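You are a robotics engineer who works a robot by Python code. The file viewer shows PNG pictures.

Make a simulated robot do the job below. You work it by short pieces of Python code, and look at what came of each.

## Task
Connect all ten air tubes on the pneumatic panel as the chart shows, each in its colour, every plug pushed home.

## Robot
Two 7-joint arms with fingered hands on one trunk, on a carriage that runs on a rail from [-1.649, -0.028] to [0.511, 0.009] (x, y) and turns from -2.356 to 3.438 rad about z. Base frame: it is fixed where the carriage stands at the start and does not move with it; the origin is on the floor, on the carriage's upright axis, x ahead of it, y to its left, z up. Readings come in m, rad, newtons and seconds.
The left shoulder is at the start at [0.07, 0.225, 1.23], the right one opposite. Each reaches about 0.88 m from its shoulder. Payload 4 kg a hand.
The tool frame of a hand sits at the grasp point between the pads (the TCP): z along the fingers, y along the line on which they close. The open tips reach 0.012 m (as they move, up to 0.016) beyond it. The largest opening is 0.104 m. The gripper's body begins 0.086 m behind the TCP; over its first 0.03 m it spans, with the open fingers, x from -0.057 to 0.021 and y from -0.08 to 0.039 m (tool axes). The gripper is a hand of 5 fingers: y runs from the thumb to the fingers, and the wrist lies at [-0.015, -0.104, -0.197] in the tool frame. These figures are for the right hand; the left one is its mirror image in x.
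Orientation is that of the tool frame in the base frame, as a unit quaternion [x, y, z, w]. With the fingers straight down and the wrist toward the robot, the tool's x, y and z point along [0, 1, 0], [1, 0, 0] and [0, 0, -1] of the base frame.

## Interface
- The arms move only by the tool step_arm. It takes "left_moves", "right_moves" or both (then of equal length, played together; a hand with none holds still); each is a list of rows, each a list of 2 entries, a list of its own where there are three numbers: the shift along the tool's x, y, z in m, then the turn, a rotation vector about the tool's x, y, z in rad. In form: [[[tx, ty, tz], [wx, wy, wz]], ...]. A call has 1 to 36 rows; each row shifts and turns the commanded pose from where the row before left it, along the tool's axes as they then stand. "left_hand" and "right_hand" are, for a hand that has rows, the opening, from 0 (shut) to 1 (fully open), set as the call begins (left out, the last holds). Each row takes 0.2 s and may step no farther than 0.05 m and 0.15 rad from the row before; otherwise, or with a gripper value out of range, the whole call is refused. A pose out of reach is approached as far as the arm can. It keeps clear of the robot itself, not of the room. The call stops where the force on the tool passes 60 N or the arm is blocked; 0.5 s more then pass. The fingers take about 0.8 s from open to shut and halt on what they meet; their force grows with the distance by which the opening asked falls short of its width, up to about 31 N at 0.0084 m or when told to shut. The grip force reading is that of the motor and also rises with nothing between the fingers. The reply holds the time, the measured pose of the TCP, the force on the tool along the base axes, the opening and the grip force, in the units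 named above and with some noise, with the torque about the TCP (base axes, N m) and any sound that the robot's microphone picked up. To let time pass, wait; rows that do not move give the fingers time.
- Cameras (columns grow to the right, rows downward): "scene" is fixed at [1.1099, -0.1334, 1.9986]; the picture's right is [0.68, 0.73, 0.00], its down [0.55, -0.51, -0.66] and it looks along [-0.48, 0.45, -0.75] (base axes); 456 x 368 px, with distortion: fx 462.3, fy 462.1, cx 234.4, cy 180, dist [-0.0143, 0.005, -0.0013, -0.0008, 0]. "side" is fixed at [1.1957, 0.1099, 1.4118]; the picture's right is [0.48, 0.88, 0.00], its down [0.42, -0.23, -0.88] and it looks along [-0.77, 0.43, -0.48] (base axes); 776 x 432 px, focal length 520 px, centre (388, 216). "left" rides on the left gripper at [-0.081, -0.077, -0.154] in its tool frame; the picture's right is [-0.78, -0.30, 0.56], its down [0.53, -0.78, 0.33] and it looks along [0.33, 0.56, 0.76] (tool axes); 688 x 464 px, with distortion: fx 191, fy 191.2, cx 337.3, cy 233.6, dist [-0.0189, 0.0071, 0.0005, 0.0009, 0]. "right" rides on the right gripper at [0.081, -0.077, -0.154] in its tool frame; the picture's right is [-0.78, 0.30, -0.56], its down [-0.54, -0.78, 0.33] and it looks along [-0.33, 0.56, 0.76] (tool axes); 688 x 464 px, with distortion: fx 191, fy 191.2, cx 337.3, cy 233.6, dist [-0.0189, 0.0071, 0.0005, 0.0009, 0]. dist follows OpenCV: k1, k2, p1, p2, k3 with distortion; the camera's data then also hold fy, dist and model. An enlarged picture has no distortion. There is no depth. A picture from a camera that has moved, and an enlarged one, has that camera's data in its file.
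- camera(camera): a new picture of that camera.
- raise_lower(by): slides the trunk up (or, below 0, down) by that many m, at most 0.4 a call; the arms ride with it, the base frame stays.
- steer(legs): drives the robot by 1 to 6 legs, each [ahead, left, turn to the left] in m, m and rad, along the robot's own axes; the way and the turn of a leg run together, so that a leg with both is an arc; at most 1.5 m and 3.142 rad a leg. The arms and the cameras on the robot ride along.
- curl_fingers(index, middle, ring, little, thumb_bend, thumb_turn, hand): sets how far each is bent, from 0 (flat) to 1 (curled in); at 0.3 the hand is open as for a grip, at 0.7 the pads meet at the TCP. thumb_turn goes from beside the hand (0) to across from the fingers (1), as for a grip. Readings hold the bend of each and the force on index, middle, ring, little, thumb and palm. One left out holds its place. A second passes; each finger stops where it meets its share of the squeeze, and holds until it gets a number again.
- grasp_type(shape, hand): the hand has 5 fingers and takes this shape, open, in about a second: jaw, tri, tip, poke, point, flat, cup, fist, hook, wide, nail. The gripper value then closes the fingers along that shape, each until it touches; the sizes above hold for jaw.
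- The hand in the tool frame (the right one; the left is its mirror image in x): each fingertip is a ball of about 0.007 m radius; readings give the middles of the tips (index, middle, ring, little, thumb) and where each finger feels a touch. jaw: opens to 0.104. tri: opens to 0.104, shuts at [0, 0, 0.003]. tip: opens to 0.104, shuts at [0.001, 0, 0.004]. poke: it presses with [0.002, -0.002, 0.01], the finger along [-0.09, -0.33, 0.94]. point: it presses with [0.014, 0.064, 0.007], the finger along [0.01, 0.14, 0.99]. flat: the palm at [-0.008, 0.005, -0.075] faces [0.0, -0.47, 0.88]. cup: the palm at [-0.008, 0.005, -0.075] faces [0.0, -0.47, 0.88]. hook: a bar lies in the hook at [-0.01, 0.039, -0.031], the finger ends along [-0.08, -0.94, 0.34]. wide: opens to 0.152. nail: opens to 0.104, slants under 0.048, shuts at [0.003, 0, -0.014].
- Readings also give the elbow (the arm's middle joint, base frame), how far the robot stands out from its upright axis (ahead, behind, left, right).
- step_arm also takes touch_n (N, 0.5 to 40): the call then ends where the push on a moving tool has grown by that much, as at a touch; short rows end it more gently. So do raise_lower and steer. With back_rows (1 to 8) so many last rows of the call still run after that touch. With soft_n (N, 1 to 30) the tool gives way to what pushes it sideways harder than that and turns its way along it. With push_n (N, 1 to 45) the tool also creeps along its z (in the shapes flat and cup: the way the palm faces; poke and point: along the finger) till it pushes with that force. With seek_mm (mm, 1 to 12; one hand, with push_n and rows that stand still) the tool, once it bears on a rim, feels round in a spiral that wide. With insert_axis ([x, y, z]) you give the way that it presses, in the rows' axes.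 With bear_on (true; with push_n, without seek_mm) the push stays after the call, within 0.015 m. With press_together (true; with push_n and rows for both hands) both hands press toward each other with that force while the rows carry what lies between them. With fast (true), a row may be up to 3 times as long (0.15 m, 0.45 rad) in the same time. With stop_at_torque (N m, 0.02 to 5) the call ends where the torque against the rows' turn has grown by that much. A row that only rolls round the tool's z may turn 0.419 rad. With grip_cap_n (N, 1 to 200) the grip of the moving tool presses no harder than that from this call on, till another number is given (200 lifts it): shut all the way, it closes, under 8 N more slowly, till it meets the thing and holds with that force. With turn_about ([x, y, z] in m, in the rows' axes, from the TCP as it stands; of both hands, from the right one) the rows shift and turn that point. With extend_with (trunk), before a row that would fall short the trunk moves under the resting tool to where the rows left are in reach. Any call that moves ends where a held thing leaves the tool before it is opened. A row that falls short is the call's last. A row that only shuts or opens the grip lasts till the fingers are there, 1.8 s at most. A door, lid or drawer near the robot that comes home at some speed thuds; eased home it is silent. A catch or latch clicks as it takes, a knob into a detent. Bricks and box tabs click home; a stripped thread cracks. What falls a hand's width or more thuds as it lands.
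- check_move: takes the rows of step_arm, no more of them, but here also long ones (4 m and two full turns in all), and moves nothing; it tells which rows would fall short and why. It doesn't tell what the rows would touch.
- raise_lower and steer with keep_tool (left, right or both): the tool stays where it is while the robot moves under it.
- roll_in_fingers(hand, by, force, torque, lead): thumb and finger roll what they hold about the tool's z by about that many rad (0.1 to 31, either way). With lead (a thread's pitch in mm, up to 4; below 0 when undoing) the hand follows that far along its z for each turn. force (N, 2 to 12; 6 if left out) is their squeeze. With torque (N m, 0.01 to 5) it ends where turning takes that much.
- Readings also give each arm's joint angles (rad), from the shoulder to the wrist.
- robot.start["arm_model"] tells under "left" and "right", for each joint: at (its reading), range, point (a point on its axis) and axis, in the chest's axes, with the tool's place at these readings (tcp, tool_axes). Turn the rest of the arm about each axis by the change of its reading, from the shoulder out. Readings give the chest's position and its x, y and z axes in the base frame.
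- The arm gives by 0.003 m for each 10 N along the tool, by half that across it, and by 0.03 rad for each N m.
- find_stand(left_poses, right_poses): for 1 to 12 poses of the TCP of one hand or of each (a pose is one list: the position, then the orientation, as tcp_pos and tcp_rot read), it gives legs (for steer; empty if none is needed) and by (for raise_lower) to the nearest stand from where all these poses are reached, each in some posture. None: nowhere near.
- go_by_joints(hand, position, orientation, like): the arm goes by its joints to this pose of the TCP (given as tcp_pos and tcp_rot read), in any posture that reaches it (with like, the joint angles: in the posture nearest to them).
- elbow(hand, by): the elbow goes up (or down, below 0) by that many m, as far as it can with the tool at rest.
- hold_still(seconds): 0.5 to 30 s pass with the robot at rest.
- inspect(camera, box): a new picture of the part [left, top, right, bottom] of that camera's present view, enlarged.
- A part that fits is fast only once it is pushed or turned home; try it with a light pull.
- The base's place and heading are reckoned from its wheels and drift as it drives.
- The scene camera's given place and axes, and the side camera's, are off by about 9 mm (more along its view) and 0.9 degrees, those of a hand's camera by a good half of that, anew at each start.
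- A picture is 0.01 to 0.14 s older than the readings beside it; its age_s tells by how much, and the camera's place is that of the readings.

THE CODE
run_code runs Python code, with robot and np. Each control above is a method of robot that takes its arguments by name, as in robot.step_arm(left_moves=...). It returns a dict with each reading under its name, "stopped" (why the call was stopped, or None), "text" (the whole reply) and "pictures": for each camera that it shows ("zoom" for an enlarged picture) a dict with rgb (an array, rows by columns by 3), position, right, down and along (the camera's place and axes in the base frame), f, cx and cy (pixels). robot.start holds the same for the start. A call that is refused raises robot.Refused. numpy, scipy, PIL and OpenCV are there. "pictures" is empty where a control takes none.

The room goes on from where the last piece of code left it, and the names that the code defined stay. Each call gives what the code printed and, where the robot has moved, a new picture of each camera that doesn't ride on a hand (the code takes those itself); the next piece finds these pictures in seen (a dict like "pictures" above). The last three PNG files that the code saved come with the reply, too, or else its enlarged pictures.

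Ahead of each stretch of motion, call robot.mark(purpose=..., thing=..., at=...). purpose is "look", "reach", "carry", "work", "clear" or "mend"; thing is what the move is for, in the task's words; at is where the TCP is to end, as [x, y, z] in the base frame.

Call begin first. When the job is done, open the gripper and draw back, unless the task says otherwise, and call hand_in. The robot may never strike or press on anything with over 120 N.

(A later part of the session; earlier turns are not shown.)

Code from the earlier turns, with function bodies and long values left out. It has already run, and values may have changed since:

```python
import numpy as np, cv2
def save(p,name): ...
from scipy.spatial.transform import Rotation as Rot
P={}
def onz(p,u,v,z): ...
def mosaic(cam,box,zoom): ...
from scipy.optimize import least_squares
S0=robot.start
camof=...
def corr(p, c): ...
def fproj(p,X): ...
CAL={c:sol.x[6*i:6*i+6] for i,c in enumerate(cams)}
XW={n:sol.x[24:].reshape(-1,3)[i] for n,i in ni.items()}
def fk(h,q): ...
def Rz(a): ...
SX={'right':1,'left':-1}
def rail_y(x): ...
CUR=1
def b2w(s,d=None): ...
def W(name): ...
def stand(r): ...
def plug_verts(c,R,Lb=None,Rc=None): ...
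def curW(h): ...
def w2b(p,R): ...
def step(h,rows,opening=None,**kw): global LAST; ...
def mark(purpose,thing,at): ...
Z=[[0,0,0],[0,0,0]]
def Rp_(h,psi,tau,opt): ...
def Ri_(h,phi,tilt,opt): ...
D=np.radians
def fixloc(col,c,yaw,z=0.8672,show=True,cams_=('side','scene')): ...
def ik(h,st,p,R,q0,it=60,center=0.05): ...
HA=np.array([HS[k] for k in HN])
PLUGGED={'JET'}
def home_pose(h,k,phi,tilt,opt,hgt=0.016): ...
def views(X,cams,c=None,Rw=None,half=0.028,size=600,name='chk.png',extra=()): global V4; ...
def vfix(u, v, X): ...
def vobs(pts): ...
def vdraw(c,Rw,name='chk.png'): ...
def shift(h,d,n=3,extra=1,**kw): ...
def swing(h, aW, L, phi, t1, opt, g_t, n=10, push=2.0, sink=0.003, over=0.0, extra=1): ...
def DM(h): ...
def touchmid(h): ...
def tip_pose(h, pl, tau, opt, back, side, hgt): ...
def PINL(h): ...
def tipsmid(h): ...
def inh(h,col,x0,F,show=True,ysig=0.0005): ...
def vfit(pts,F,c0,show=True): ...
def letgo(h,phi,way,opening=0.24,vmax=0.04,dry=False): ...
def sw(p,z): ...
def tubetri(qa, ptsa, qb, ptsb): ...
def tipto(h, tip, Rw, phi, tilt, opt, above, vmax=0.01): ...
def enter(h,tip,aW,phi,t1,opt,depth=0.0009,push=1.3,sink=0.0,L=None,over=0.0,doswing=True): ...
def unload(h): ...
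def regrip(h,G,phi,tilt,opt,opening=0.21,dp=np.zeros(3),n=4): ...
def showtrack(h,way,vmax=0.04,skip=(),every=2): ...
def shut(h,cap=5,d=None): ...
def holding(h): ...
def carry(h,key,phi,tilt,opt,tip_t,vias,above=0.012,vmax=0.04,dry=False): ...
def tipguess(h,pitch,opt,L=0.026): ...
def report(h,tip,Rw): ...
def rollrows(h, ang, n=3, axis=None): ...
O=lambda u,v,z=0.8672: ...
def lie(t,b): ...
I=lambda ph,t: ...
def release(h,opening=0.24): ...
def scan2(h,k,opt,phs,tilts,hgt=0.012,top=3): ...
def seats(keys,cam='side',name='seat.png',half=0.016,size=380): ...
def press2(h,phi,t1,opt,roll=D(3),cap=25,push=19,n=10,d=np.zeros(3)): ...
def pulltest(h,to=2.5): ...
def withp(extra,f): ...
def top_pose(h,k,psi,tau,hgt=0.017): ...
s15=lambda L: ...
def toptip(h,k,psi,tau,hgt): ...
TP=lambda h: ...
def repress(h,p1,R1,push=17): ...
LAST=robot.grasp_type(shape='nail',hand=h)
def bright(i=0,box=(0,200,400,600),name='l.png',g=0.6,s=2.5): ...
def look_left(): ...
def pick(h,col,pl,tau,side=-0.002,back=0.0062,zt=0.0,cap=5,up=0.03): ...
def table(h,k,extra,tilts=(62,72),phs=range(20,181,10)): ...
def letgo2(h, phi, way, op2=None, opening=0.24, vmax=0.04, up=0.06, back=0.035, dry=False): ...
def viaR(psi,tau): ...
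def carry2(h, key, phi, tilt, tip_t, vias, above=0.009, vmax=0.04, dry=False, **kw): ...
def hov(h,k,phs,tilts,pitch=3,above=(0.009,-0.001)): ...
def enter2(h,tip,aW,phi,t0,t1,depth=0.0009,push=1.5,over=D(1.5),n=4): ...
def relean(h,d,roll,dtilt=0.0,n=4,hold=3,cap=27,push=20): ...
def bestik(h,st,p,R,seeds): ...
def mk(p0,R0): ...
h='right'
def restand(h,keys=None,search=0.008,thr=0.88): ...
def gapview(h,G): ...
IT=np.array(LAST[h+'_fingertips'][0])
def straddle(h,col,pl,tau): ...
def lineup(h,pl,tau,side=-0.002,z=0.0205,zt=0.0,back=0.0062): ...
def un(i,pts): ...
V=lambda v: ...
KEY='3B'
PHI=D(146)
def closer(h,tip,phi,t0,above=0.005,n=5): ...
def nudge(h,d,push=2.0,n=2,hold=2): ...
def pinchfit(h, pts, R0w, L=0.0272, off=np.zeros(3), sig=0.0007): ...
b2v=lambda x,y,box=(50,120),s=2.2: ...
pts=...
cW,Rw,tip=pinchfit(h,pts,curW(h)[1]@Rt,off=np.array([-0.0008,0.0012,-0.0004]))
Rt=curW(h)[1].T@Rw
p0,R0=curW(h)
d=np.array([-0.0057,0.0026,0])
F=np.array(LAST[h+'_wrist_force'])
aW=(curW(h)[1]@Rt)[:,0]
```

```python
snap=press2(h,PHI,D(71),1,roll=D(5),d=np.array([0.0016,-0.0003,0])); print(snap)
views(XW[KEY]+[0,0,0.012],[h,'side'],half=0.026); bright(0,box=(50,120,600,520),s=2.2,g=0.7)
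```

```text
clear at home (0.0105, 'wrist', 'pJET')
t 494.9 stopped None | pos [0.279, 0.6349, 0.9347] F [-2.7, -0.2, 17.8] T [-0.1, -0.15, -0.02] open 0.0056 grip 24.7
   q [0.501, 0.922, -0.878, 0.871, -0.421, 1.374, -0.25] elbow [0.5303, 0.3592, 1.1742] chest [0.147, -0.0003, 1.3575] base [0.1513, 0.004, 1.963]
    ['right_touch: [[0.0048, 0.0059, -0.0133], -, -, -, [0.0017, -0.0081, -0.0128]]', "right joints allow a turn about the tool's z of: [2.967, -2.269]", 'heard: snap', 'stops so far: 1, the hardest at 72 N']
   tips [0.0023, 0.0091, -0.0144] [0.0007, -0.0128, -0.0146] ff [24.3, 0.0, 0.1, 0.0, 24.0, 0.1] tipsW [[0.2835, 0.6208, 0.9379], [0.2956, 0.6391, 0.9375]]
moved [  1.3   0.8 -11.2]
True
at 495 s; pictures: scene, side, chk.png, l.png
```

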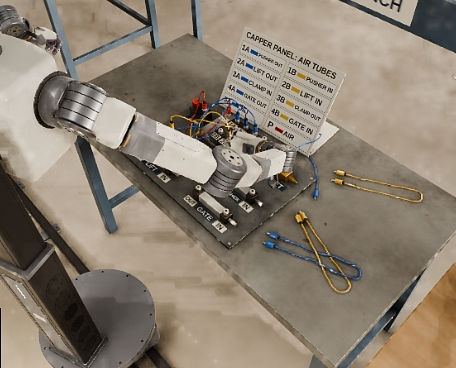

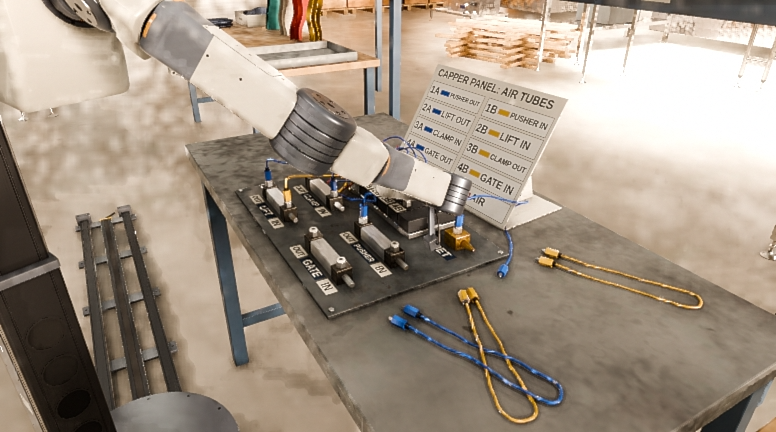

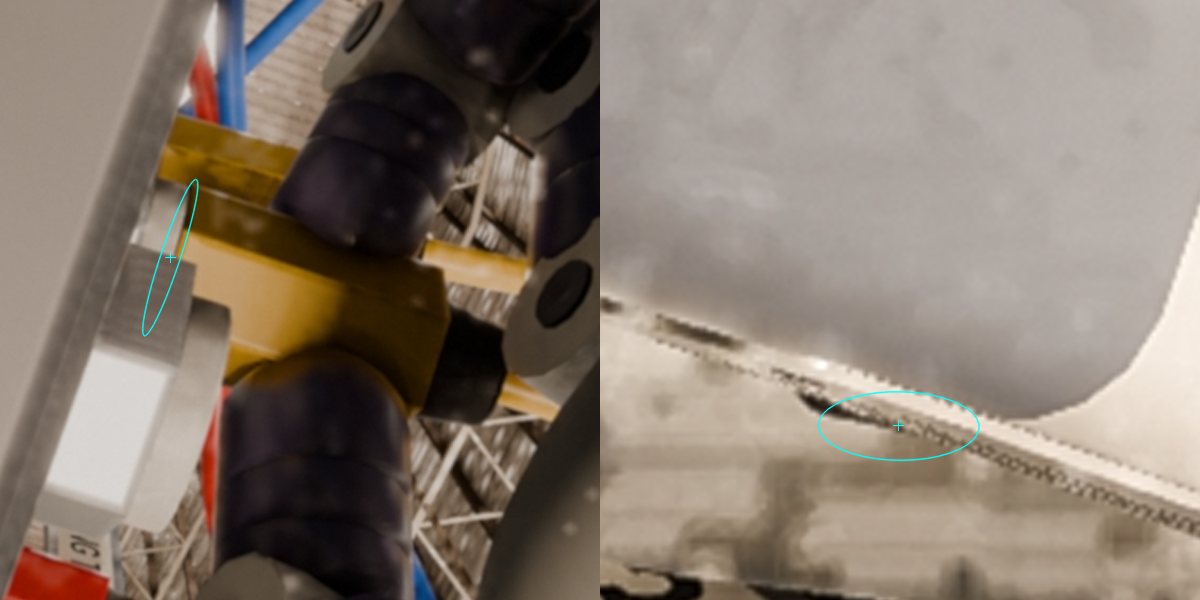

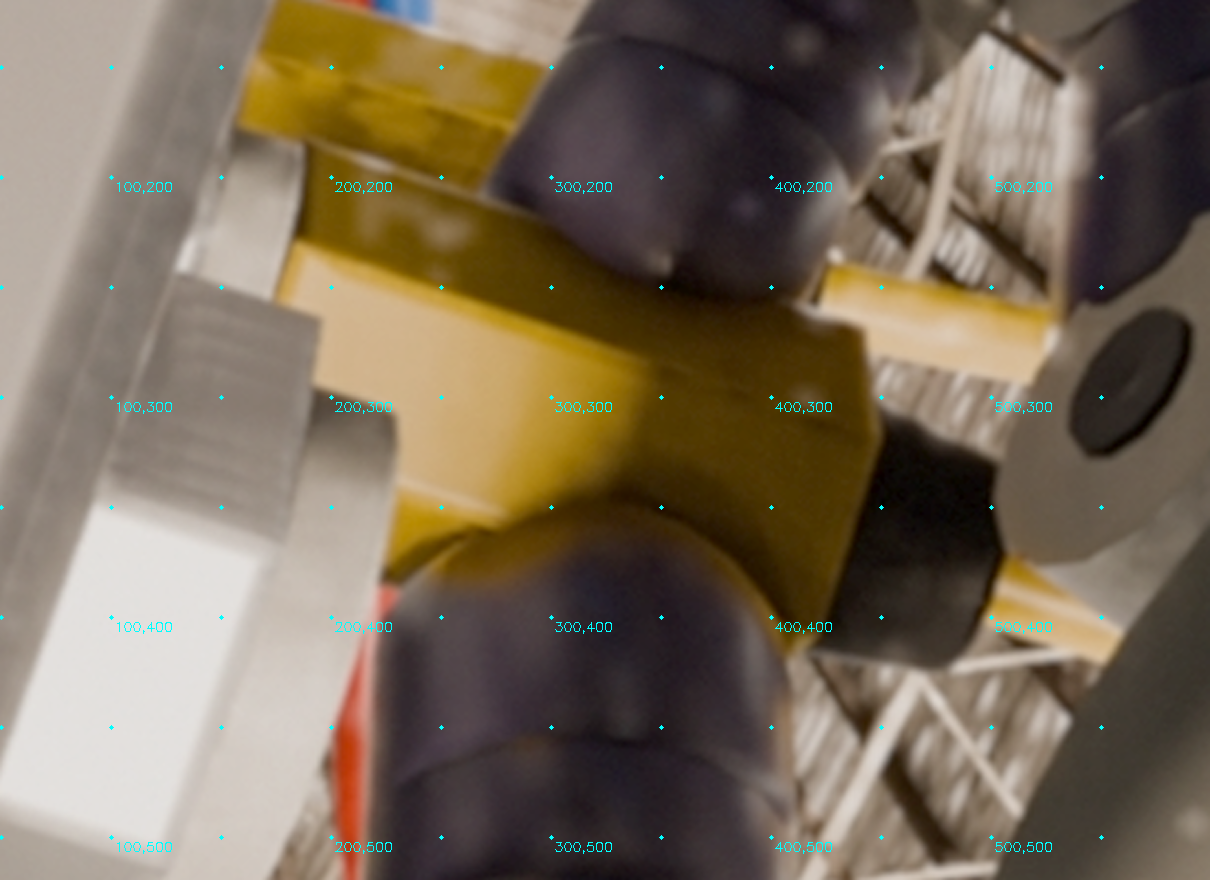

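```python
print(pulltest(h,1.5)); PLUGGED.add(KEY)
P['md']=mosaic('side',[375,270,580,430],6); camof['md']='side'; save(P['md'],'md.png')
P['ms']=mosaic('scene',[250,195,380,300],9); camof['ms']='scene'; save(P['ms'],'ms.png')
print(IT if 'IT' in globals() else None)
```

```text
t 496.0 stopped None | pos [0.2799, 0.6359, 0.9373] F [-2.7, 0.4, 2.4] T [0.05, 0.01, -0.02] open 0.0057 grip 24.8
   q [0.494, 0.935, -0.876, 0.897, -0.421, 1.361, -0.239] elbow [0.5322, 0.3555, 1.1777] chest [0.1481, 0.0018, 1.3564] base [0.1513, 0.004, 1.963]
    ['right_touch: [[0.0043, 0.0043, -0.014], -, -, -, [0.0038, -0.008, -0.013]]', "right joints allow a turn about the tool's z of: [2.793, -2.269]", 'stops so far: 1, the hardest at 72 N']
moved [0.9 1.  2.6]
t 496.7 stopped None | pos [0.2788, 0.6346, 0.9389] F [-3.5, 2.2, -0.7] T [0.08, 0.03, 0.07] open 0.0054 grip 24.9
   q [0.492, 0.941, -0.874, 0.906, -0.419, 1.358, -0.239] elbow [0.5343, 0.3574, 1.1751] chest [0.1476, 0.0027, 1.3558] base [0.1513, 0.004, 1.963]
    ['right_touch: [[0.0038, 0.0057, -0.0131], -, -, -, [0.0052, -0.008, -0.0119]]', "right joints allow a turn about the tool's z of: [2.793, -2.269]", 'stops so far: 1, the hardest at 72 N']
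moved [-1.1 -1.3  1.6]
t 497.4 stopped None | pos [0.2788, 0.6346, 0.9391] F [-4.1, 3.2, -1.9] T [0.12, 0.02, 0.04] open 0.0054 grip 24.8
   q [0.49, 0.942, -0.874, 0.911, -0.419, 1.353, -0.239] elbow [0.5345, 0.3559, 1.1774] chest [0.1477, 0.0031, 1.3558] base [0.1513, 0.004, 1.963]
    ['right_touch: [[0.0041, 0.0051, -0.0138], -, -, -, [0.0051, -0.0078, -0.0127]]', "right joints allow a turn about the tool's z of: [2.793, -2.269]", 'stops so far: 1, the hardest at 72 N']
moved [0.  0.  0.2]
True
[-0.0002  0.0374 -0.003 ]
at 497 s; pictures: scene, side, md.png, ms.png
```

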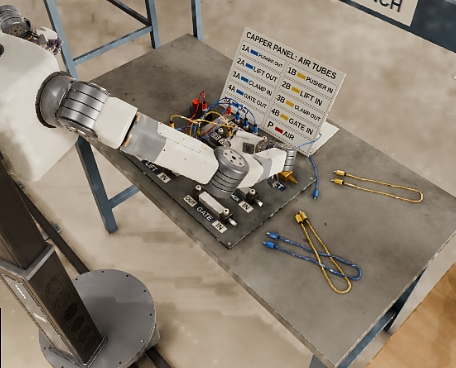

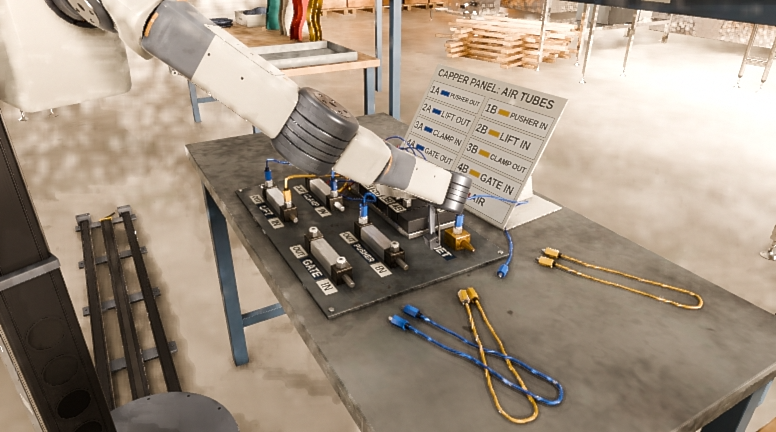

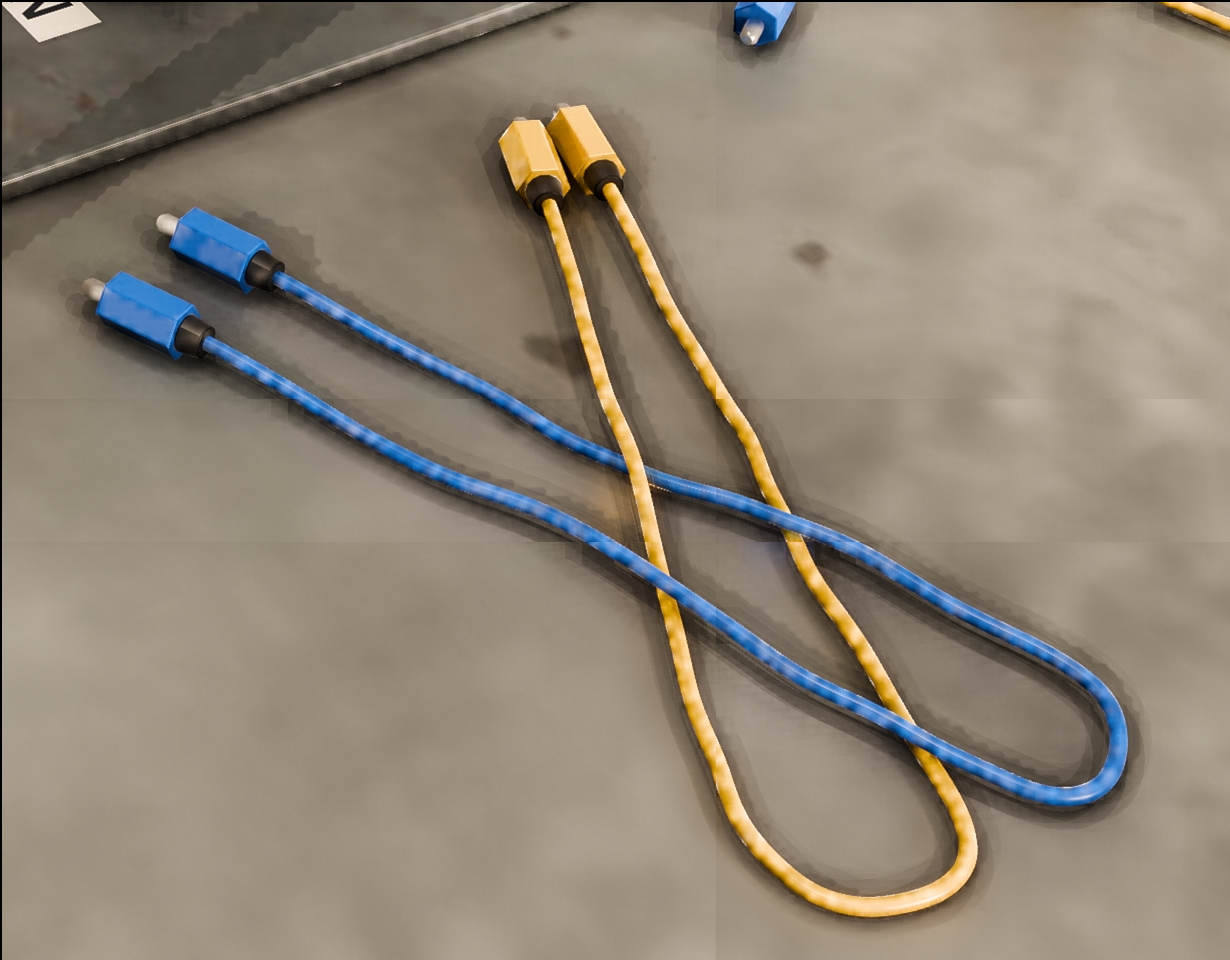

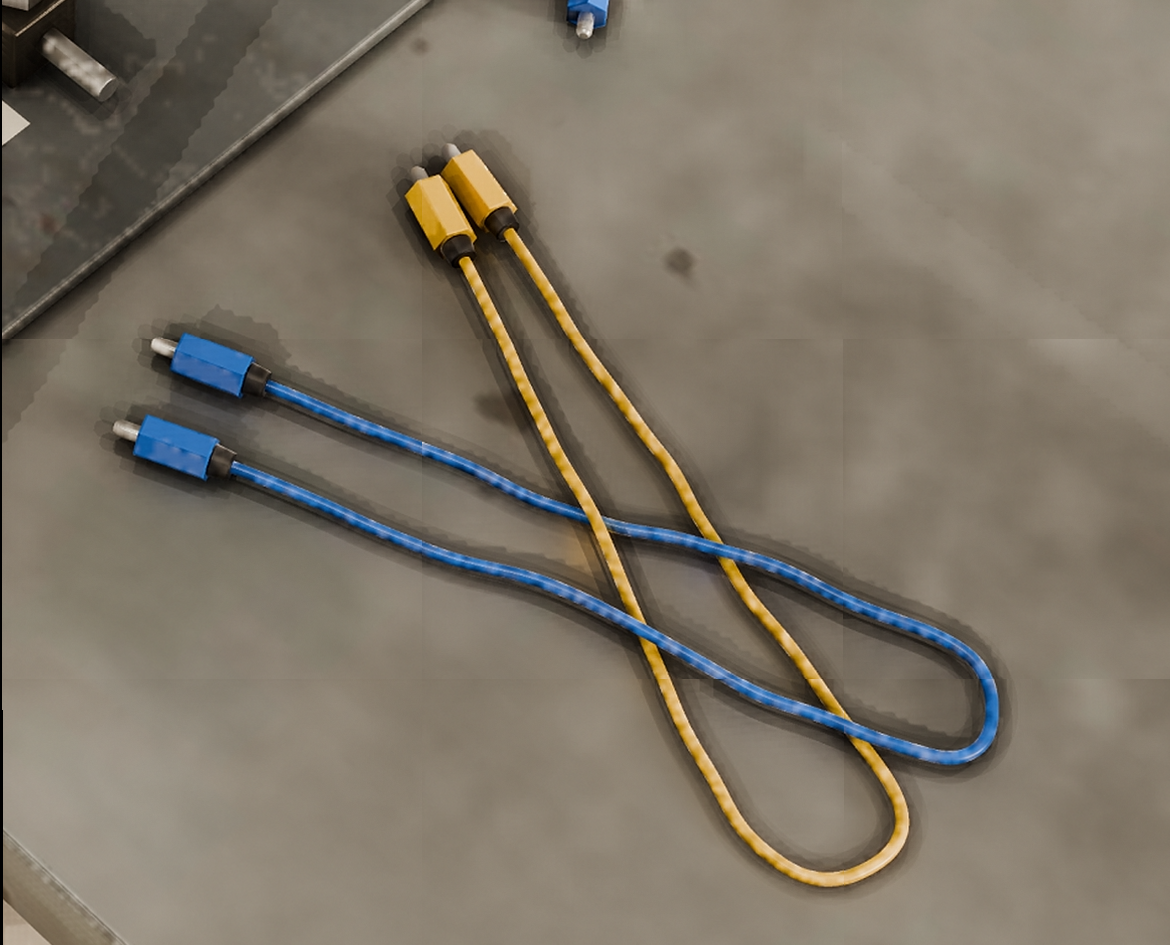

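```python
phs=list(range(20,201,10)); print(' '*16,' '.join(f'{p:4d}' for p in phs))
done=[]
for k in ['GATE_IN','GATE_OUT','4A','4B','5A','PUSHER_IN','1B']:
    table(h,k,done,tilts=(62,72) if 'GATE' not in k else (72,86),phs=phs); done=done+[k]
PL={}
for nm,col,c,yaw in [('yA1','yellow',(0.617,0.585),156),('yA2','yellow',(0.619,0.605),158),('bA1','blue',(0.622,0.447),-155),('bA2','blue',(0.607,0.479),-155)]:
    PL[nm]=fixloc(col,np.r_[c,0.8672],D(yaw),show=False)
```

```text
20   30   40   50   60   70   80   90  100  110  120  130  140  150  160  170  180  190  200
r GATE_IN    t72   20   20   20   20   20   20   20   20   20   19   14   14   14   14   14   14   14   14   14 + []
r GATE_IN    t86   -4   15   16   18   18   18   18   18    7  -14  -26  -26  -26  -26  -26  -26  -26  -26  -26 + 
r GATE_OUT   t72   20   20   21   21   21   21   20   20   20   20   14    7    1   -9   -8    2    6  -16  -13 + ['GATE_IN']
r GATE_OUT   t86   -2   17   19   20   20   19   18   18    9  -12  -26  -26  -34  -34  -34  -34  -34  -34  -34 + 
r 4A         t62    4   -1   -5  -10  -12  -22   -5    0    6    6    6    9   13   18   19   19   19    1  -21 + ['GATE_IN', 'GATE_OUT']
r 4A         t72   -8   -4  -18  -15  -14  -21  -15  -15   -1    4    4    3   -6    4   15   18   18   -6  -37 + 
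r 4B         t62   -6   -1   -5  -10  -12   -8   -5   -0    6    6    3   18   19   19   19   19   19   18   18 + ['4A', 'GATE_IN', 'GATE_OUT']
r 4B         t72  -12   -3   -6  -14  -14   -8   -3    3    6  -11  -11    7   15   15   -0   -5    6   15   17 + 
r 5A         t62    4   -1   -5  -15  -12   -8   -5    0    6   10   14   10   10   15   19   19   19   19   -5 + ['4A', '4B', 'GATE_IN', 'GATE_OUT']
r 5A         t72   -8   -4  -18  -16  -15  -15  -15  -14    0   10    7   -4   -6    2   15   15   13   17   -3 + 
r PUSHER_IN  t62   -5   17   21   14   10    7   10   19   21   21   21   21   21   21   21   21   21   21   21 + ['4A', '4B', '5A', 'GATE_IN', 'GATE_OUT']
r PUSHER_IN  t72  -13    6    6    4   -5   -4   -1    6   14   14   14   14   14   14   14   14   14   14   14 + 
r 1B         t62   -6   19   19   16    3    3   -4  -11  -17  -15  -13  -10   -7   -1   -3   -1  -27    4    4 + ['4A', '4B', '5A', 'GATE_IN', 'GATE_OUT', 'PUSHER_IN']
r 1B         t72  -11    9   14    3   -2   -1   -3  -10  -16  -16  -15   -8  -12  -26  -26  -26  -26   -9   -8 + 
plug [ 0.619   0.5953  0.8672  2.8724  0.0004 -0.0202] yaw 164.6 err 0.00042
plug [ 0.6194  0.5953  0.8672  2.8696  0.0007 -0.0173] yaw 164.4 err 0.00047
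plug [ 0.6227  0.4465  0.8672 -2.7121  0.0005 -0.0048] yaw -155.4 err 0.00029
plug [ 0.608   0.478   0.8672 -2.7636  0.0001 -0.0201] yaw -158.3 err 0.00029
at 497 s; pictures: 1398_zoom.png, 1399_zoom.png, 1400_zoom.png
```

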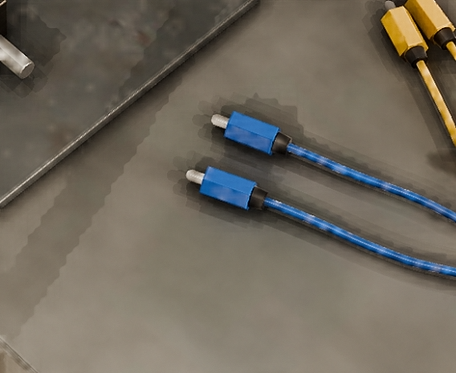

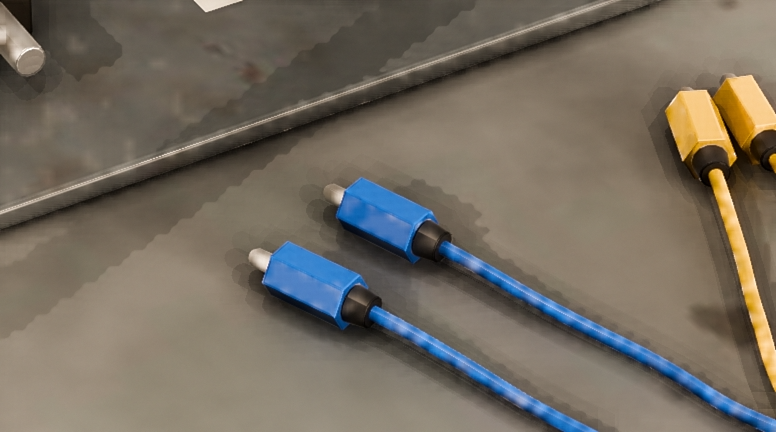

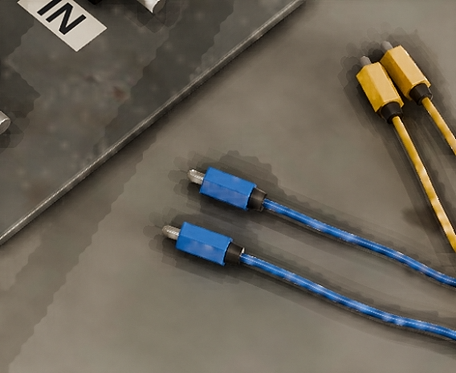

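```python
q=W('ms')
PL['yA1']=np.r_[lie(onz(q,414,168,0.8672),onz(q,464,258,0.8672)),0,0]; PL['yA2']=np.r_[lie(onz(q,448,145,0.8672),onz(q,508,231,0.8672)),0,0]
q2=W('md')
for k in ('yA1','yA2'): print(k,PL[k].round(4),np.degrees(PL[k][3]).round(1))
print('side boots',onz(q2,550,203,0.8672),onz(q2,610,187,0.8672),'scene boots',onz(q,464,258,0.8672),onz(q,508,231,0.8672))
print('cross',[onz(q,*uv,0.864).round(3) for uv in [(603,524),(643,633),(722,550),(850,725),(835,880),(995,720)]])
phs=list(range(100,191,5)); print(' '*16,' '.join(f'{p:4d}' for p in phs))
table(h,'4B',['GATE_IN'],tilts=(62,68,73),phs=phs); table(h,'4A',['GATE_IN','GATE_OUT','4B'],tilts=(62,68,73),phs=phs); table(h,'5A',['GATE_IN','GATE_OUT','4B','4A'],tilts=(62,68,73),phs=phs)
```

```text
yA1 [0.6171 0.5782 0.8672 2.7441 0.     0.    ] 157.2
yA2 [0.6189 0.5958 0.8672 2.8345 0.     0.    ] 162.4
side boots [0.635  0.5709 0.8672] [0.6372 0.5904 0.8672] scene boots [0.6349 0.5707 0.8672] [0.6374 0.5899 0.8672]
cross [array([0.734, 0.528, 0.864]), array([0.768, 0.507, 0.864]), array([0.765, 0.548, 0.864]), array([0.832, 0.529, 0.864]), array([0.862, 0.484, 0.864]), array([0.861, 0.563, 0.864])]
                  100  105  110  115  120  125  130  135  140  145  150  155  160  165  170  175  180  185  190
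r 4B         t62    6    8    6    1    3   10   18   19   19   19   19   19   19   19   19   19   19   19   19 + ['GATE_IN']
r 4B         t68    6    7   -3  -11   -8    3   12   18   18   18   18   17   10    6    6   11   14   18   18 + 
r 4B         t73    6   -2  -12  -18  -13   -6    6   12   12   12   12    9   -2   -9   -8   -0    4   10   12 + 
r 4A         t62    6    1   -3   -4   -3    1    6   10   12   14   15   16   17   19   19   19   19   15    1 + ['4B', 'GATE_IN', 'GATE_OUT']
r 4A         t68    3   -2   -6   -7   -4    0    5    7    6    6   12   15   17   18   18   18   18   11   -4 + 
r 4A         t73   -1   -6   -9   -9   -8   -3    1   -1   -9   -8    2   12   12   12   17   18   18    9   -7 + 
r 5A         t62    6    8   10   12   14   12   10    9   10   12   15   19   19   19   19   19   19   19   19 + ['4A', '4B', 'GATE_IN', 'GATE_OUT']
r 5A         t68    5    8   10   12   10    5    2   -0    0    3    7   12   18   18   17   15   14   16   18 + 
r 5A         t73   -0    8   10   12    7    0   -5   -8   -7   -4    1    8   13   13   14   13   12   14   17 + 
at 497 s; pictures: none, as the robot has not moved
```

```python
tasks={}
for nm,(x,y,ps) in dict(yA1=(0.61,0.56,157),yA2=(0.619,0.596,162),bA1=(0.623,0.447,205),bA2=(0.608,0.478,202),bB2=(0.59,0.675,305),yB1=(0.601,0.784,213),yB2=(0.581,0.818,213)).items():
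    tasks[nm]=tip_pose(h,np.array([x,y,0.8672,D(ps)]),D(8),1,0.006,0,0.007)
for nm,(k,ph,t) in dict(GI=('GATE_IN',90,87),GO=('GATE_OUT',90,87),B4=('4B',145,72),A4=('4A',168,72),A5=('5A',168,72),A5b=('5A',113,72),PI=('PUSHER_IN',110,71),B1=('1B',40,72)).items():
    tasks[nm]=home_pose(h,k,D(ph),D(t),1,0.013)
seeds=[LAST[h+'_joint angles'],[0.86,0.08,-1.25,1.04,0.18,-1.37,1.83],[1.02,0.72,-2.12,1.84,-0.88,-1.06,0.94],[0.3,0.9,-0.7,1.6,0.5,-0.3,0.5]]
print(' '*22,' '.join(f'{k:>6s}' for k in tasks))
for st in [stand(LAST),(0.3,0.005,1.25,2.1),(0.3,0.005,1.3,1.9),(0.3,0.005,1.25,1.9),(0.4,0.007,1.25,2.1),(0.45,0.008,1.2,2.1),(0.4,0.007,1.3,2.2),(0.35,0.006,1.25,2.3)]:
    out=[]
    for nm,(p,R) in tasks.items():
        q,e,m,pts=bestik(h,st,p,R,seeds); out.append(f'{m:6.2f}' if e<0.002 else f' !{e:4.2f}')
    print(np.round(st,2),' '.join(out))
```

```text
yA1    yA2    bA1    bA2    bB2    yB1    yB2     GI     GO     B4     A4     A5    A5b     PI     B1
[0.15 0.   1.36 1.96]   0.47   0.85   0.90   0.92  !0.10  !0.10  !0.12   0.48   0.64   0.65  !0.07  !0.08   0.98   0.84   0.77
[0.3  0.   1.25 2.1 ]   0.43   0.57   0.47   0.47   0.30   0.73   0.46   0.26   0.19   0.97   0.31   0.20   0.89   0.43   0.49
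[0.3 0.  1.3 1.9]   0.60   0.73   0.57   0.60  !0.03  !0.00  !0.03   0.42   0.39   1.06  !0.03  !0.04   1.13   0.59   0.46
[0.3  0.   1.25 1.9 ]   0.49   0.62   0.46   0.49  !0.02   0.50  !0.01   0.25   0.22   1.10  !0.01  !0.02   1.01   0.46   0.47
[0.4  0.01 1.25 2.1 ]   0.32   0.44   0.25   0.28   0.49   0.99   0.79   0.19   0.25   0.94   0.48   0.42   0.85   0.31   0.41
[0.45 0.01 1.2  2.1 ]   0.20   0.32   0.07   0.12   0.52   1.16   0.97   0.03   0.18   0.86   0.59   0.54   0.77   0.16   0.33
[0.4  0.01 1.3  2.2 ]   0.41   0.52   0.38   0.40   0.54   0.92   0.71   0.36   0.39   1.00   0.46   0.39   0.91   0.43   0.45
[0.35 0.01 1.25 2.3 ]   0.34   0.47   0.38   0.39   0.49   0.85   0.80   0.24   0.18   0.85   0.48   0.39   0.77   0.35   0.49
at 497 s; pictures: none, as the robot has not moved
```

```python
CAMP={cm:corr(S0['pictures'][cm],CAL[cm])['position'] for cm in ('side','scene')}
def vis(h,st,p,R,X,seeds=seeds):
    q,e,m,pts=bestik(h,st,p,R,seeds); out=[]
    arm=np.concatenate([np.linspace(pts[1],pts[3],12),np.linspace(pts[3],pts[5],12)]); rad=np.r_[np.full(12,0.062),np.linspace(0.062,0.045,12)]
    Hs=(HA[:,:3]*[SX[h],1,1])@R.T+p; Cc=np.concatenate([arm,Hs]); rr=np.r_[rad,HA[:,3]]
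    for cm,o in CAMP.items():
        d=(o-X)/np.linalg.norm(o-X); t=np.clip((Cc-X)@d,0,3); out.append((np.linalg.norm(Cc-X-np.outer(t,d),axis=1)-rr).min())
    return e,m,out
hv={}
for nm,(k,ph) in dict(GI=('GATE_IN',90),GIb=('GATE_IN',70),GO=('GATE_OUT',90),GOb=('GATE_OUT',70),B4=('4B',145),A4=('4A',168),A5=('5A',168),A5b=('5A',113),PI=('PUSHER_IN',100),PIb=('PUSHER_IN',130),B1=('1B',40)).items():
    R=Ri_(h,D(ph),D(63),1); hv[nm]=(XW[k]+[0,0,0.007]-R@tipguess(h,3,1),R,XW[k]+[0,0,0.005])
print(' '*22,' '.join(f'{k:>9s}' for k in hv))
for st in [stand(LAST),(0.3,0.005,1.25,2.1),(0.4,0.007,1.3,2.2),(0.4,0.007,1.35,2.2),(0.3,0.005,1.3,2.3),(0.25,0.005,1.28,2.4),(0.48,0.008,1.38,2.2)]:
    out=[]
    for nm,(p,R,X) in hv.items():
        e,m,o=vis(h,st,p,R,X); out.append(f'{o[0]*1000:4.0f}/{o[1]*1000:<4.0f}' if e<0.002 else '    !    ')
    print(np.round(st,2),' '.join(out))
```

```text
GI       GIb        GO       GOb        B4        A4        A5       A5b        PI       PIb        B1
[0.15 0.   1.36 1.96]    6/-32    -4/-8      8/-38    -2/-46    18/-33      !         !      -17/-15    -8/-36    -6/-48     6/-9  
[0.3  0.   1.25 2.1 ]    6/-2       !         !         !      -41/6      10/-5     11/-8    -18/-15    -8/-34    -6/-37     6/-9  
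[0.4  0.01 1.3  2.2 ]    6/-2     -4/-3      8/-5     -2/-2     12/6      13/-5     11/-10   -25/-15    -8/-22    -6/-43     6/-9  
[0.4  0.01 1.35 2.2 ]    6/-2    -46/-42     8/-5     -2/-2     18/-14    13/-33    11/-48   -17/-15    -8/-30    -6/-35     6/-9  
[0.3 0.  1.3 2.3]    6/-35    -4/-39     8/-5     -2/-2     18/-54    13/-42    11/-49   -17/-46    -8/-24    -6/4       6/-9  
[0.25 0.   1.28 2.4 ]    6/-42    -4/-9      8/-40      !       18/6      13/-58    11/-43   -17/-20    -8/-35    -6/4       6/-9  
[0.48 0.01 1.38 2.2 ]    6/-2    -15/-41     8/-47    -2/-52    18/-12      !         !      -21/-15    -8/-22    -6/-46     6/-24
at 497 s; pictures: none, as the robot has not moved
```

```python
a1,a2=PL['yA1'],PL['yA2']; ps=(a1[3]+a2[3])/2; av=np.array([np.cos(ps),np.sin(ps),0])
b1=a1[:3]-0.0245*np.array([np.cos(a1[3]),np.sin(a1[3]),0]); b2=a2[:3]-0.0245*np.array([np.cos(a2[3]),np.sin(a2[3]),0])
G=np.r_[((b1+b2)/2)[:2],0.86]; print(G,np.degrees(ps),np.linalg.norm(b1-b2))
def gappose(G,ps,hgt,roll=D(11),tau=D(8)):
    R=Rp_(h,ps,tau,1); a=np.array([np.cos(ps),np.sin(ps),0]); best=[Rot.from_rotvec(a*s*roll).as_matrix()@R for s in (1,-1)]
    R=min(best,key=lambda Q:Q[2,1]); return G+[0,0,hgt]-R@IT,R
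pG,RG=gappose(G,ps,0.03); print(pG,RG.round(2))
NEW=(0.40,2.2); bx,by,h0=LAST['robot x, y, heading']; Q=Rot.from_rotvec([0,0,h0-NEW[1]]).as_matrix()
pre=(Q@(pG+[0,0,0.125]-[NEW[0],rail_y(NEW[0]),0])+[bx,by,0],Q@RG); print(pre[0])
NEXT='yellow plug for GATE IN'
way=[V((0.345,0.575,1.045,300,-58)),V((0.39,0.53,1.06,255,-42)),V((0.445,0.495,1.05,200,-14)),pre]
letgo2(h,PHI,way,dry=True)
```

```text
[0.641  0.5786 0.86  ] 159.81431319778196 0.019817322792090423
[0.6275 0.5438 0.8942] [[-0.92  0.34 -0.2 ]
 [ 0.37  0.92 -0.13]
 [ 0.14 -0.19 -0.97]]
[0.4985 0.4723 1.0192]
path clear (0.0193, 't_ip', 'p4B', 0)
33 rows; check: every row is in reach
right fingertips at the last pose, as now bent (base frame): [[0.508, 0.481, 1.033], [0.521, 0.468, 1.077], [0.535, 0.458, 1.081], [0.545, 0.451, 1.085], [0.497, 0.463, 1.038]]
0 [0.287 0.629 0.949] (0.0193, 't_ip', 'p4B') [ 0.45  1.   -0.86  1.   -0.39  1.33 -0.23] 0.0 0.68 [0.55 0.35 1.19]
2 [0.304 0.618 0.996] (0.038, 'cam', 'pJET') [ 0.51  1.12 -0.88  1.1  -0.48  1.41 -0.27] 0.0 0.6 [0.57 0.35 1.22]
4 [0.319 0.603 1.02 ] (0.0747, 'i_pip', 'pPUSHER_OUT') [ 0.35  1.33 -0.84  1.4  -0.31  1.12 -0.2 ] 0.0 0.88 [0.61 0.32 1.27]
6 [0.333 0.588 1.037] (0.0891, 'i_dip', 'pPUSHER_OUT') [ 0.2   1.54 -0.84  1.66 -0.04  0.81 -0.22] 0.0 0.85 [0.64 0.3  1.33]
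8 [0.347 0.573 1.046] (0.096, 'i_dip', 'pPUSHER_OUT') [ 0.17  1.71 -0.93  1.88  0.32  0.55 -0.38] 0.0 0.64 [0.64 0.29 1.39]
10 [0.361 0.558 1.053] (0.1028, 'i_dip', 'pPUSHER_OUT') [ 0.33  1.8  -1.13  2.05  0.76  0.36 -0.64] 0.0 0.47 [0.64 0.27 1.41]
12 [0.375 0.544 1.058] (0.1089, 'i_dip', 'pPUSHER_OUT') [ 0.74  1.84 -1.48  2.19  1.54  0.15 -1.28] 0.0 0.32 [0.66 0.24 1.41]
14 [0.388 0.531 1.06 ] (0.1128, 'i_dip', 'pPUSHER_OUT') [ 0.28  1.91 -1.11  2.31  2.43  0.37 -1.9 ] 0.0 0.2 [0.64 0.26 1.45]
16 [0.402 0.521 1.059] (0.1168, 'i_dip', 'pPUSHER_OUT') [ 0.09  1.98 -0.97  2.36  2.59  0.51 -1.76] 0.0 0.15 [0.62 0.27 1.48]
18 [0.415 0.512 1.057] (0.1208, 'i_dip', 'pPUSHER_OUT') [-0.03  2.04 -0.88  2.39  2.74  0.6  -1.6 ] 0.0 0.13 [0.61 0.29 1.49]
20 [0.428 0.504 1.055] (0.1253, 'i_dip', 'pPUSHER_OUT') [-0.17  2.12 -0.79  2.39  2.85  0.65 -1.36] 0.0 0.01 [0.59 0.3  1.52]
22 [0.441 0.497 1.051] (0.1311, 'i_dip', 'pPUSHER_OUT') [-0.38  2.28 -0.69  2.38  2.86  0.67 -0.96] 0.0 0.0 [0.54 0.34 1.55]
24 [0.454 0.491 1.047] (0.1392, 'i_dip', 'pPUSHER_OUT') [-0.47  2.38 -0.69  2.37  2.86  0.66 -0.61] 0.0 0.0 [0.51 0.36 1.56]
26 [0.467 0.485 1.041] (0.135, 'i_tip', 'pPUSHER_IN') [-0.53  2.42 -0.71  2.35  2.86  0.65 -0.32] 0.0 0.0 [0.49 0.37 1.56]
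28 [0.479 0.479 1.033] (0.1276, 'i_dip', 'pPUSHER_IN') [-0.58  2.44 -0.73  2.32  2.86  0.6  -0.04] 0.0 0.0 [0.48 0.38 1.56]
30 [0.492 0.474 1.024] (0.1204, 'i_dip', 'pPUSHER_IN') [-0.61  2.44 -0.75  2.28  2.86  0.54  0.21] 0.0 0.0 [0.48 0.38 1.55]
32 [0.498 0.472 1.019] (0.1176, 'i_dip', 'pPUSHER_IN') [-0.62  2.42 -0.77  2.25  2.86  0.49  0.32] 0.0 0.0 [0.49 0.38 1.55]
at 497 s; pictures: scene, side
```

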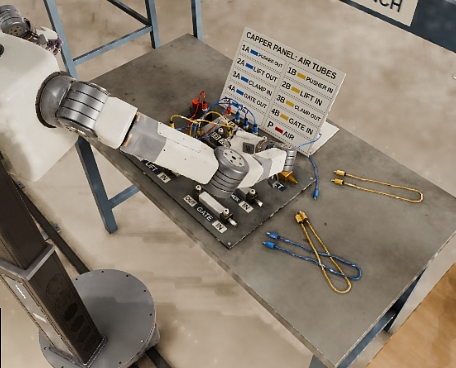

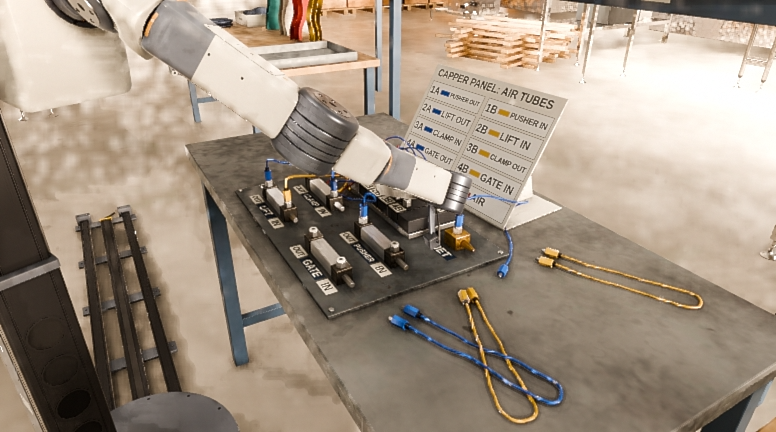

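```python
def fkW(h,q,st=None):
    st=st or stand(LAST); pc,Rc,_,_=fk(h,q); Rw,t=b2w(CUR); return Rw@(Rz(st[3])@pc+np.array(st[:3]))+t,Rw@Rz(st[3])@Rc
def jway(h,start,end,pts,qs=None,qe=None):
    # orientations from a joint blend, positions as given (pts: list of xyz between start and end)
    st=stand(LAST); q0=ik(h,st,*w2b(*start),LAST[h+'_joint angles'] if qs is None else qs,it=30,center=0.03)[0]
    q1,e,m,_=ik(h,st,*w2b(*end),[0.5,0.7,-0.9,1.7,0.3,-1.0,1.5] if qe is None else qe,it=60); print('q0',q0.round(2),'q1',q1.round(2),round(e,3),round(m,2))
    out=[(np.array(x),fkW(h,q0+(q1-q0)*s)[1]) for x,s in zip(pts,np.linspace(0,1,len(pts)+2)[1:-1])]
    for p,R in out:
        a=R[:,0]*SX[h]; print(p.round(3),'psi',(np.degrees(np.arctan2(a[1],a[0]))%360).round(),'a_z',np.degrees(np.arcsin(a[2])).round(),'y_z',np.degrees(np.arcsin(R[2,1])).round())
    return out+[end]
p0,R0=curW(h); b=np.array([np.cos(PHI),np.sin(PHI),0]); s0=(p0-0.035*b+[0,0,0.06],R0)
way=jway(h,s0,pre,[(0.345,0.59,1.035),(0.385,0.555,1.05),(0.425,0.525,1.05),(0.465,0.495,1.04)])
letgo2(h,PHI,way,dry=True)
```

```text
q0 [ 0.39  1.16 -0.82  1.2  -0.32  1.28 -0.19] q1 [ 0.47  1.98 -1.27  2.25  0.66 -0.69  2.01] 0.0 0.26
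[0.345 0.59  1.035] psi 277.0 a_z -48.0 y_z 18.0
[0.385 0.555 1.05 ] psi 251.0 a_z -23.0 y_z 25.0
[0.425 0.525 1.05 ] psi 222.0 a_z -0.0 y_z 18.0
[0.465 0.495 1.04 ] psi 185.0 a_z 12.0 y_z 2.0
path clear (0.0194, 't_ip', 'p4B', 0)
32 rows; check: every row is in reach
right fingertips at the last pose, as now bent (base frame): [[0.508, 0.482, 1.033], [0.521, 0.469, 1.077], [0.535, 0.459, 1.081], [0.546, 0.451, 1.085], [0.497, 0.463, 1.038]]
0 [0.287 0.629 0.949] (0.0194, 't_ip', 'p4B') [ 0.45  1.   -0.86  1.   -0.39  1.33 -0.23] 0.0 0.68 [0.55 0.35 1.19]
2 [0.304 0.617 0.996] (0.0385, 'cam', 'pJET') [ 0.51  1.12 -0.88  1.11 -0.48  1.41 -0.27] 0.0 0.6 [0.57 0.35 1.22]
4 [0.318 0.608 1.014] (0.0743, 'i_pip', 'pPUSHER_OUT') [ 0.42  1.25 -0.86  1.27 -0.33  1.26 -0.14] 0.0 0.75 [0.6  0.33 1.25]
6 [0.329 0.601 1.025] (0.0851, 'cam', 'pPUSHER_IN') [ 0.31  1.37 -0.85  1.43 -0.15  1.08 -0.03] 0.0 0.93 [0.62 0.31 1.28]
8 [0.341 0.593 1.033] (0.0967, 'i_dip', 'pPUSHER_OUT') [ 0.22  1.49 -0.86  1.57  0.05  0.91  0.04] 0.0 0.94 [0.63 0.3  1.32]
10 [0.356 0.581 1.041] (0.1026, 'i_tip', 'pPUSHER_OUT') [ 0.16  1.62 -0.9   1.7   0.3   0.78  0.07] 0.0 0.82 [0.64 0.29 1.36]
12 [0.372 0.566 1.048] (0.1081, 't_tip', 'pPUSHER_OUT') [ 0.16  1.74 -0.98  1.81  0.53  0.68  0.09] 0.0 0.7 [0.64 0.28 1.4 ]
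14 [0.388 0.552 1.05 ] (0.1137, 't_tip', 'pPUSHER_OUT') [ 0.19  1.83 -1.06  1.91  0.73  0.59  0.14] 0.0 0.61 [0.64 0.28 1.42]
16 [0.404 0.541 1.05 ] (0.1191, 'i_tip', 'pPUSHER_OUT') [ 0.25  1.88 -1.15  1.98  0.93  0.49  0.16] 0.0 0.53 [0.64 0.26 1.44]
18 [0.418 0.53  1.05 ] (0.1257, 'i_tip', 'pPUSHER_OUT') [ 0.31  1.93 -1.21  2.05  1.12  0.38  0.21] 0.0 0.47 [0.64 0.25 1.46]
20 [0.433 0.519 1.049] (0.1332, 'i_tip', 'pPUSHER_OUT') [ 0.43  1.97 -1.31  2.11  1.4   0.25  0.13] 0.0 0.4 [0.64 0.23 1.46]
22 [0.448 0.508 1.046] (0.1385, 't_tip', 'pPUSHER_IN') [ 0.38  2.01 -1.29  2.16  2.02  0.22 -0.25] 0.0 0.35 [0.64 0.23 1.48]
24 [0.462 0.497 1.041] (0.1356, 'i_tip', 'pPUSHER_IN') [ 0.1   2.09 -1.12  2.2   2.33  0.31 -0.25] 0.0 0.32 [0.61 0.26 1.51]
26 [0.475 0.488 1.036] (0.1299, 'i_tip', 'pPUSHER_IN') [-0.15  2.18 -0.98  2.24  2.58  0.42 -0.17] 0.0 0.28 [0.58 0.3  1.53]
28 [0.487 0.48  1.028] (0.1234, 'i_dip', 'pPUSHER_IN') [-0.35  2.26 -0.87  2.26  2.81  0.48 -0.05] 0.0 0.05 [0.55 0.33 1.54]
30 [0.497 0.473 1.021] (0.1183, 'i_dip', 'pPUSHER_IN') [-0.58  2.4  -0.78  2.26  2.86  0.5   0.26] 0.0 0.0 [0.5  0.38 1.55]
31 [0.498 0.472 1.019] (0.1176, 'i_dip', 'pPUSHER_IN') [-0.62  2.42 -0.77  2.25  2.86  0.49  0.32] 0.0 0.0 [0.49 0.38 1.55]
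at 497 s; pictures: scene, side
```

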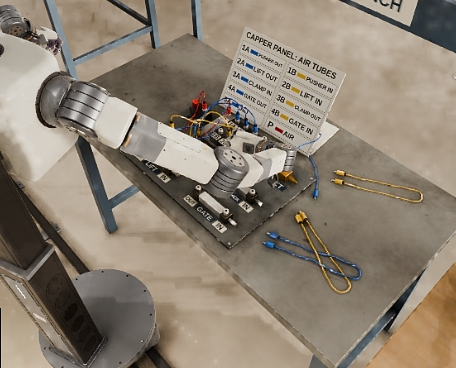

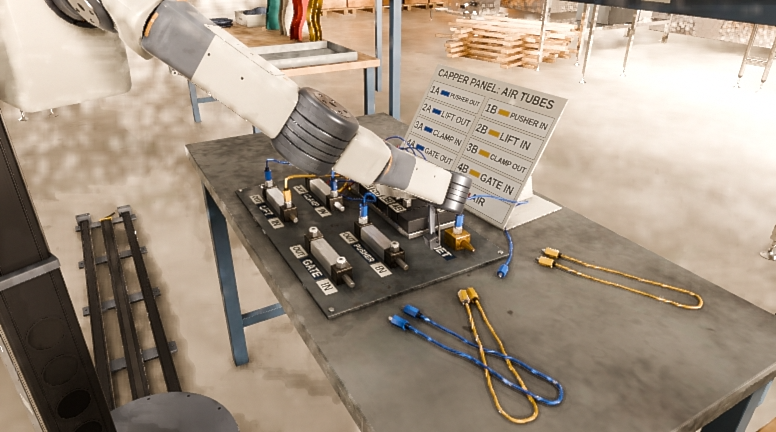

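```python
pG2=gappose(G,ps,0.06); end=gappose(G,ps,0.03)
for qe in ([0.5,0.7,-0.9,1.7,0.3,-1.0,1.5],[-0.2,0.8,0.2,1.5,1.0,0.5,0.8],[0.0,1.2,-0.5,1.5,0.0,0.1,2.0]):
    q1,e,m,pts=ik(h,stand(LAST),*w2b(*pG2),qe,it=80); print(q1.round(2),round(e,3),round(m,2),pts[3].round(2))
way=jway(h,s0,pG2,[(0.37,0.595,1.035),(0.44,0.57,1.04),(0.52,0.555,1.02),(0.59,0.547,0.975)],qe=[0.0,1.2,-0.5,1.5,0.0,0.1,2.0])+[end]
letgo2(h,PHI,way,dry=True)
```

```text
[-0.21  1.79 -0.89  1.56  1.09 -0.07  1.36] 0.0 0.78 [0.63 0.3  1.41]
[-0.44  0.7   0.75  1.56  0.84 -1.18  0.24] 0.0 0.71 [0.58 0.15 1.12]
[-0.31  1.8  -0.83  1.56  0.81 -0.04  1.67] 0.0 0.76 [0.63 0.31 1.41]
q0 [ 0.39  1.16 -0.82  1.2  -0.32  1.28 -0.19] q1 [-0.34  1.81 -0.81  1.56  0.65 -0.04  1.83] 0.0 0.76
[0.37  0.595 1.035] psi 277.0 a_z -44.0 y_z 20.0
[0.44 0.57 1.04] psi 253.0 a_z -19.0 y_z 23.0
[0.52  0.555 1.02 ] psi 226.0 a_z 1.0 y_z 14.0
[0.59  0.547 0.975] psi 193.0 a_z 10.0 y_z -0.0
path clear (0.0193, 't_ip', 'p4B', 0)
28 rows; check: every row is in reach
right fingertips at the last pose, as now bent (base frame): [[0.634, 0.553, 0.908], [0.65, 0.544, 0.952], [0.666, 0.537, 0.956], [0.678, 0.533, 0.959], [0.628, 0.533, 0.913]]
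0 [0.287 0.629 0.949] (0.0193, 't_ip', 'p4B') [ 0.45  1.   -0.86  1.   -0.39  1.33 -0.23] 0.0 0.68 [0.55 0.35 1.19]
2 [0.303 0.617 0.996] (0.0298, 'cam', 'pPUSHER_IN') [ 0.29  1.2  -0.79  1.29 -0.18  1.12 -0.11] 0.0 0.88 [0.6  0.32 1.23]
4 [0.34  0.604 1.025] (0.0894, 'cam', 'pPUSHER_IN') [ 0.18  1.41 -0.78  1.47 -0.02  0.99  0.04] 0.0 1.02 [0.63 0.3  1.29]
6 [0.379 0.592 1.036] (0.1051, 't_ip', 'pJET') [ 0.12  1.58 -0.82  1.56  0.14  0.92  0.17] 0.0 0.96 [0.64 0.3  1.34]
8 [0.407 0.581 1.039] (0.1134, 't_ip', 'pJET') [ 0.1   1.69 -0.9   1.63  0.33  0.84  0.23] 0.0 0.87 [0.64 0.29 1.38]
10 [0.433 0.572 1.04 ] (0.1179, 't_ip', 'pPUSHER_IN') [ 0.1   1.78 -0.97  1.68  0.46  0.76  0.36] 0.0 0.78 [0.64 0.28 1.41]
12 [0.464 0.565 1.037] (0.1189, 't_ip', 'pPUSHER_IN') [ 0.11  1.85 -1.04  1.7   0.56  0.7   0.49] 0.0 0.72 [0.64 0.28 1.43]
14 [0.497 0.559 1.028] (0.1211, 't_tip', 'pPUSHER_IN') [ 0.11  1.88 -1.09  1.7   0.63  0.63  0.65] 0.0 0.68 [0.63 0.28 1.44]
16 [0.528 0.554 1.017] (0.1222, 't_tip', 'pPUSHER_IN') [ 0.08  1.9  -1.11  1.67  0.67  0.56  0.83] 0.0 0.67 [0.63 0.28 1.45]
18 [0.559 0.55  0.999] (0.1224, 'i_tip', 'pPUSHER_IN') [ 0.06  1.89 -1.13  1.65  0.73  0.46  0.98] 0.0 0.67 [0.63 0.28 1.45]
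20 [0.586 0.547 0.979] (0.1195, 'i_tip', 'PUSHER') [-0.01  1.87 -1.1   1.6   0.74  0.36  1.18] 0.0 0.69 [0.63 0.29 1.44]
22 [0.607 0.546 0.962] (0.1087, 'i_tip', 'table') [-0.05  1.85 -1.07  1.59  0.79  0.21  1.33] 0.0 0.71 [0.63 0.29 1.43]
24 [0.624 0.544 0.943] (0.0894, 'i_tip', 'table') [-0.15  1.83 -0.98  1.58  0.86  0.06  1.48] 0.0 0.73 [0.63 0.3  1.43]
26 [0.628 0.544 0.908] (0.053, 'i_dip', 'table') [-0.29  1.74 -0.82  1.52  0.96 -0.07  1.47] 0.0 0.82 [0.63 0.3  1.39]
27 [0.628 0.544 0.894] (0.0396, 'i_dip', 'table') [-0.3   1.7  -0.79  1.49  1.   -0.08  1.4 ] 0.0 0.85 [0.64 0.3  1.38]
at 497 s; pictures: scene, side
```

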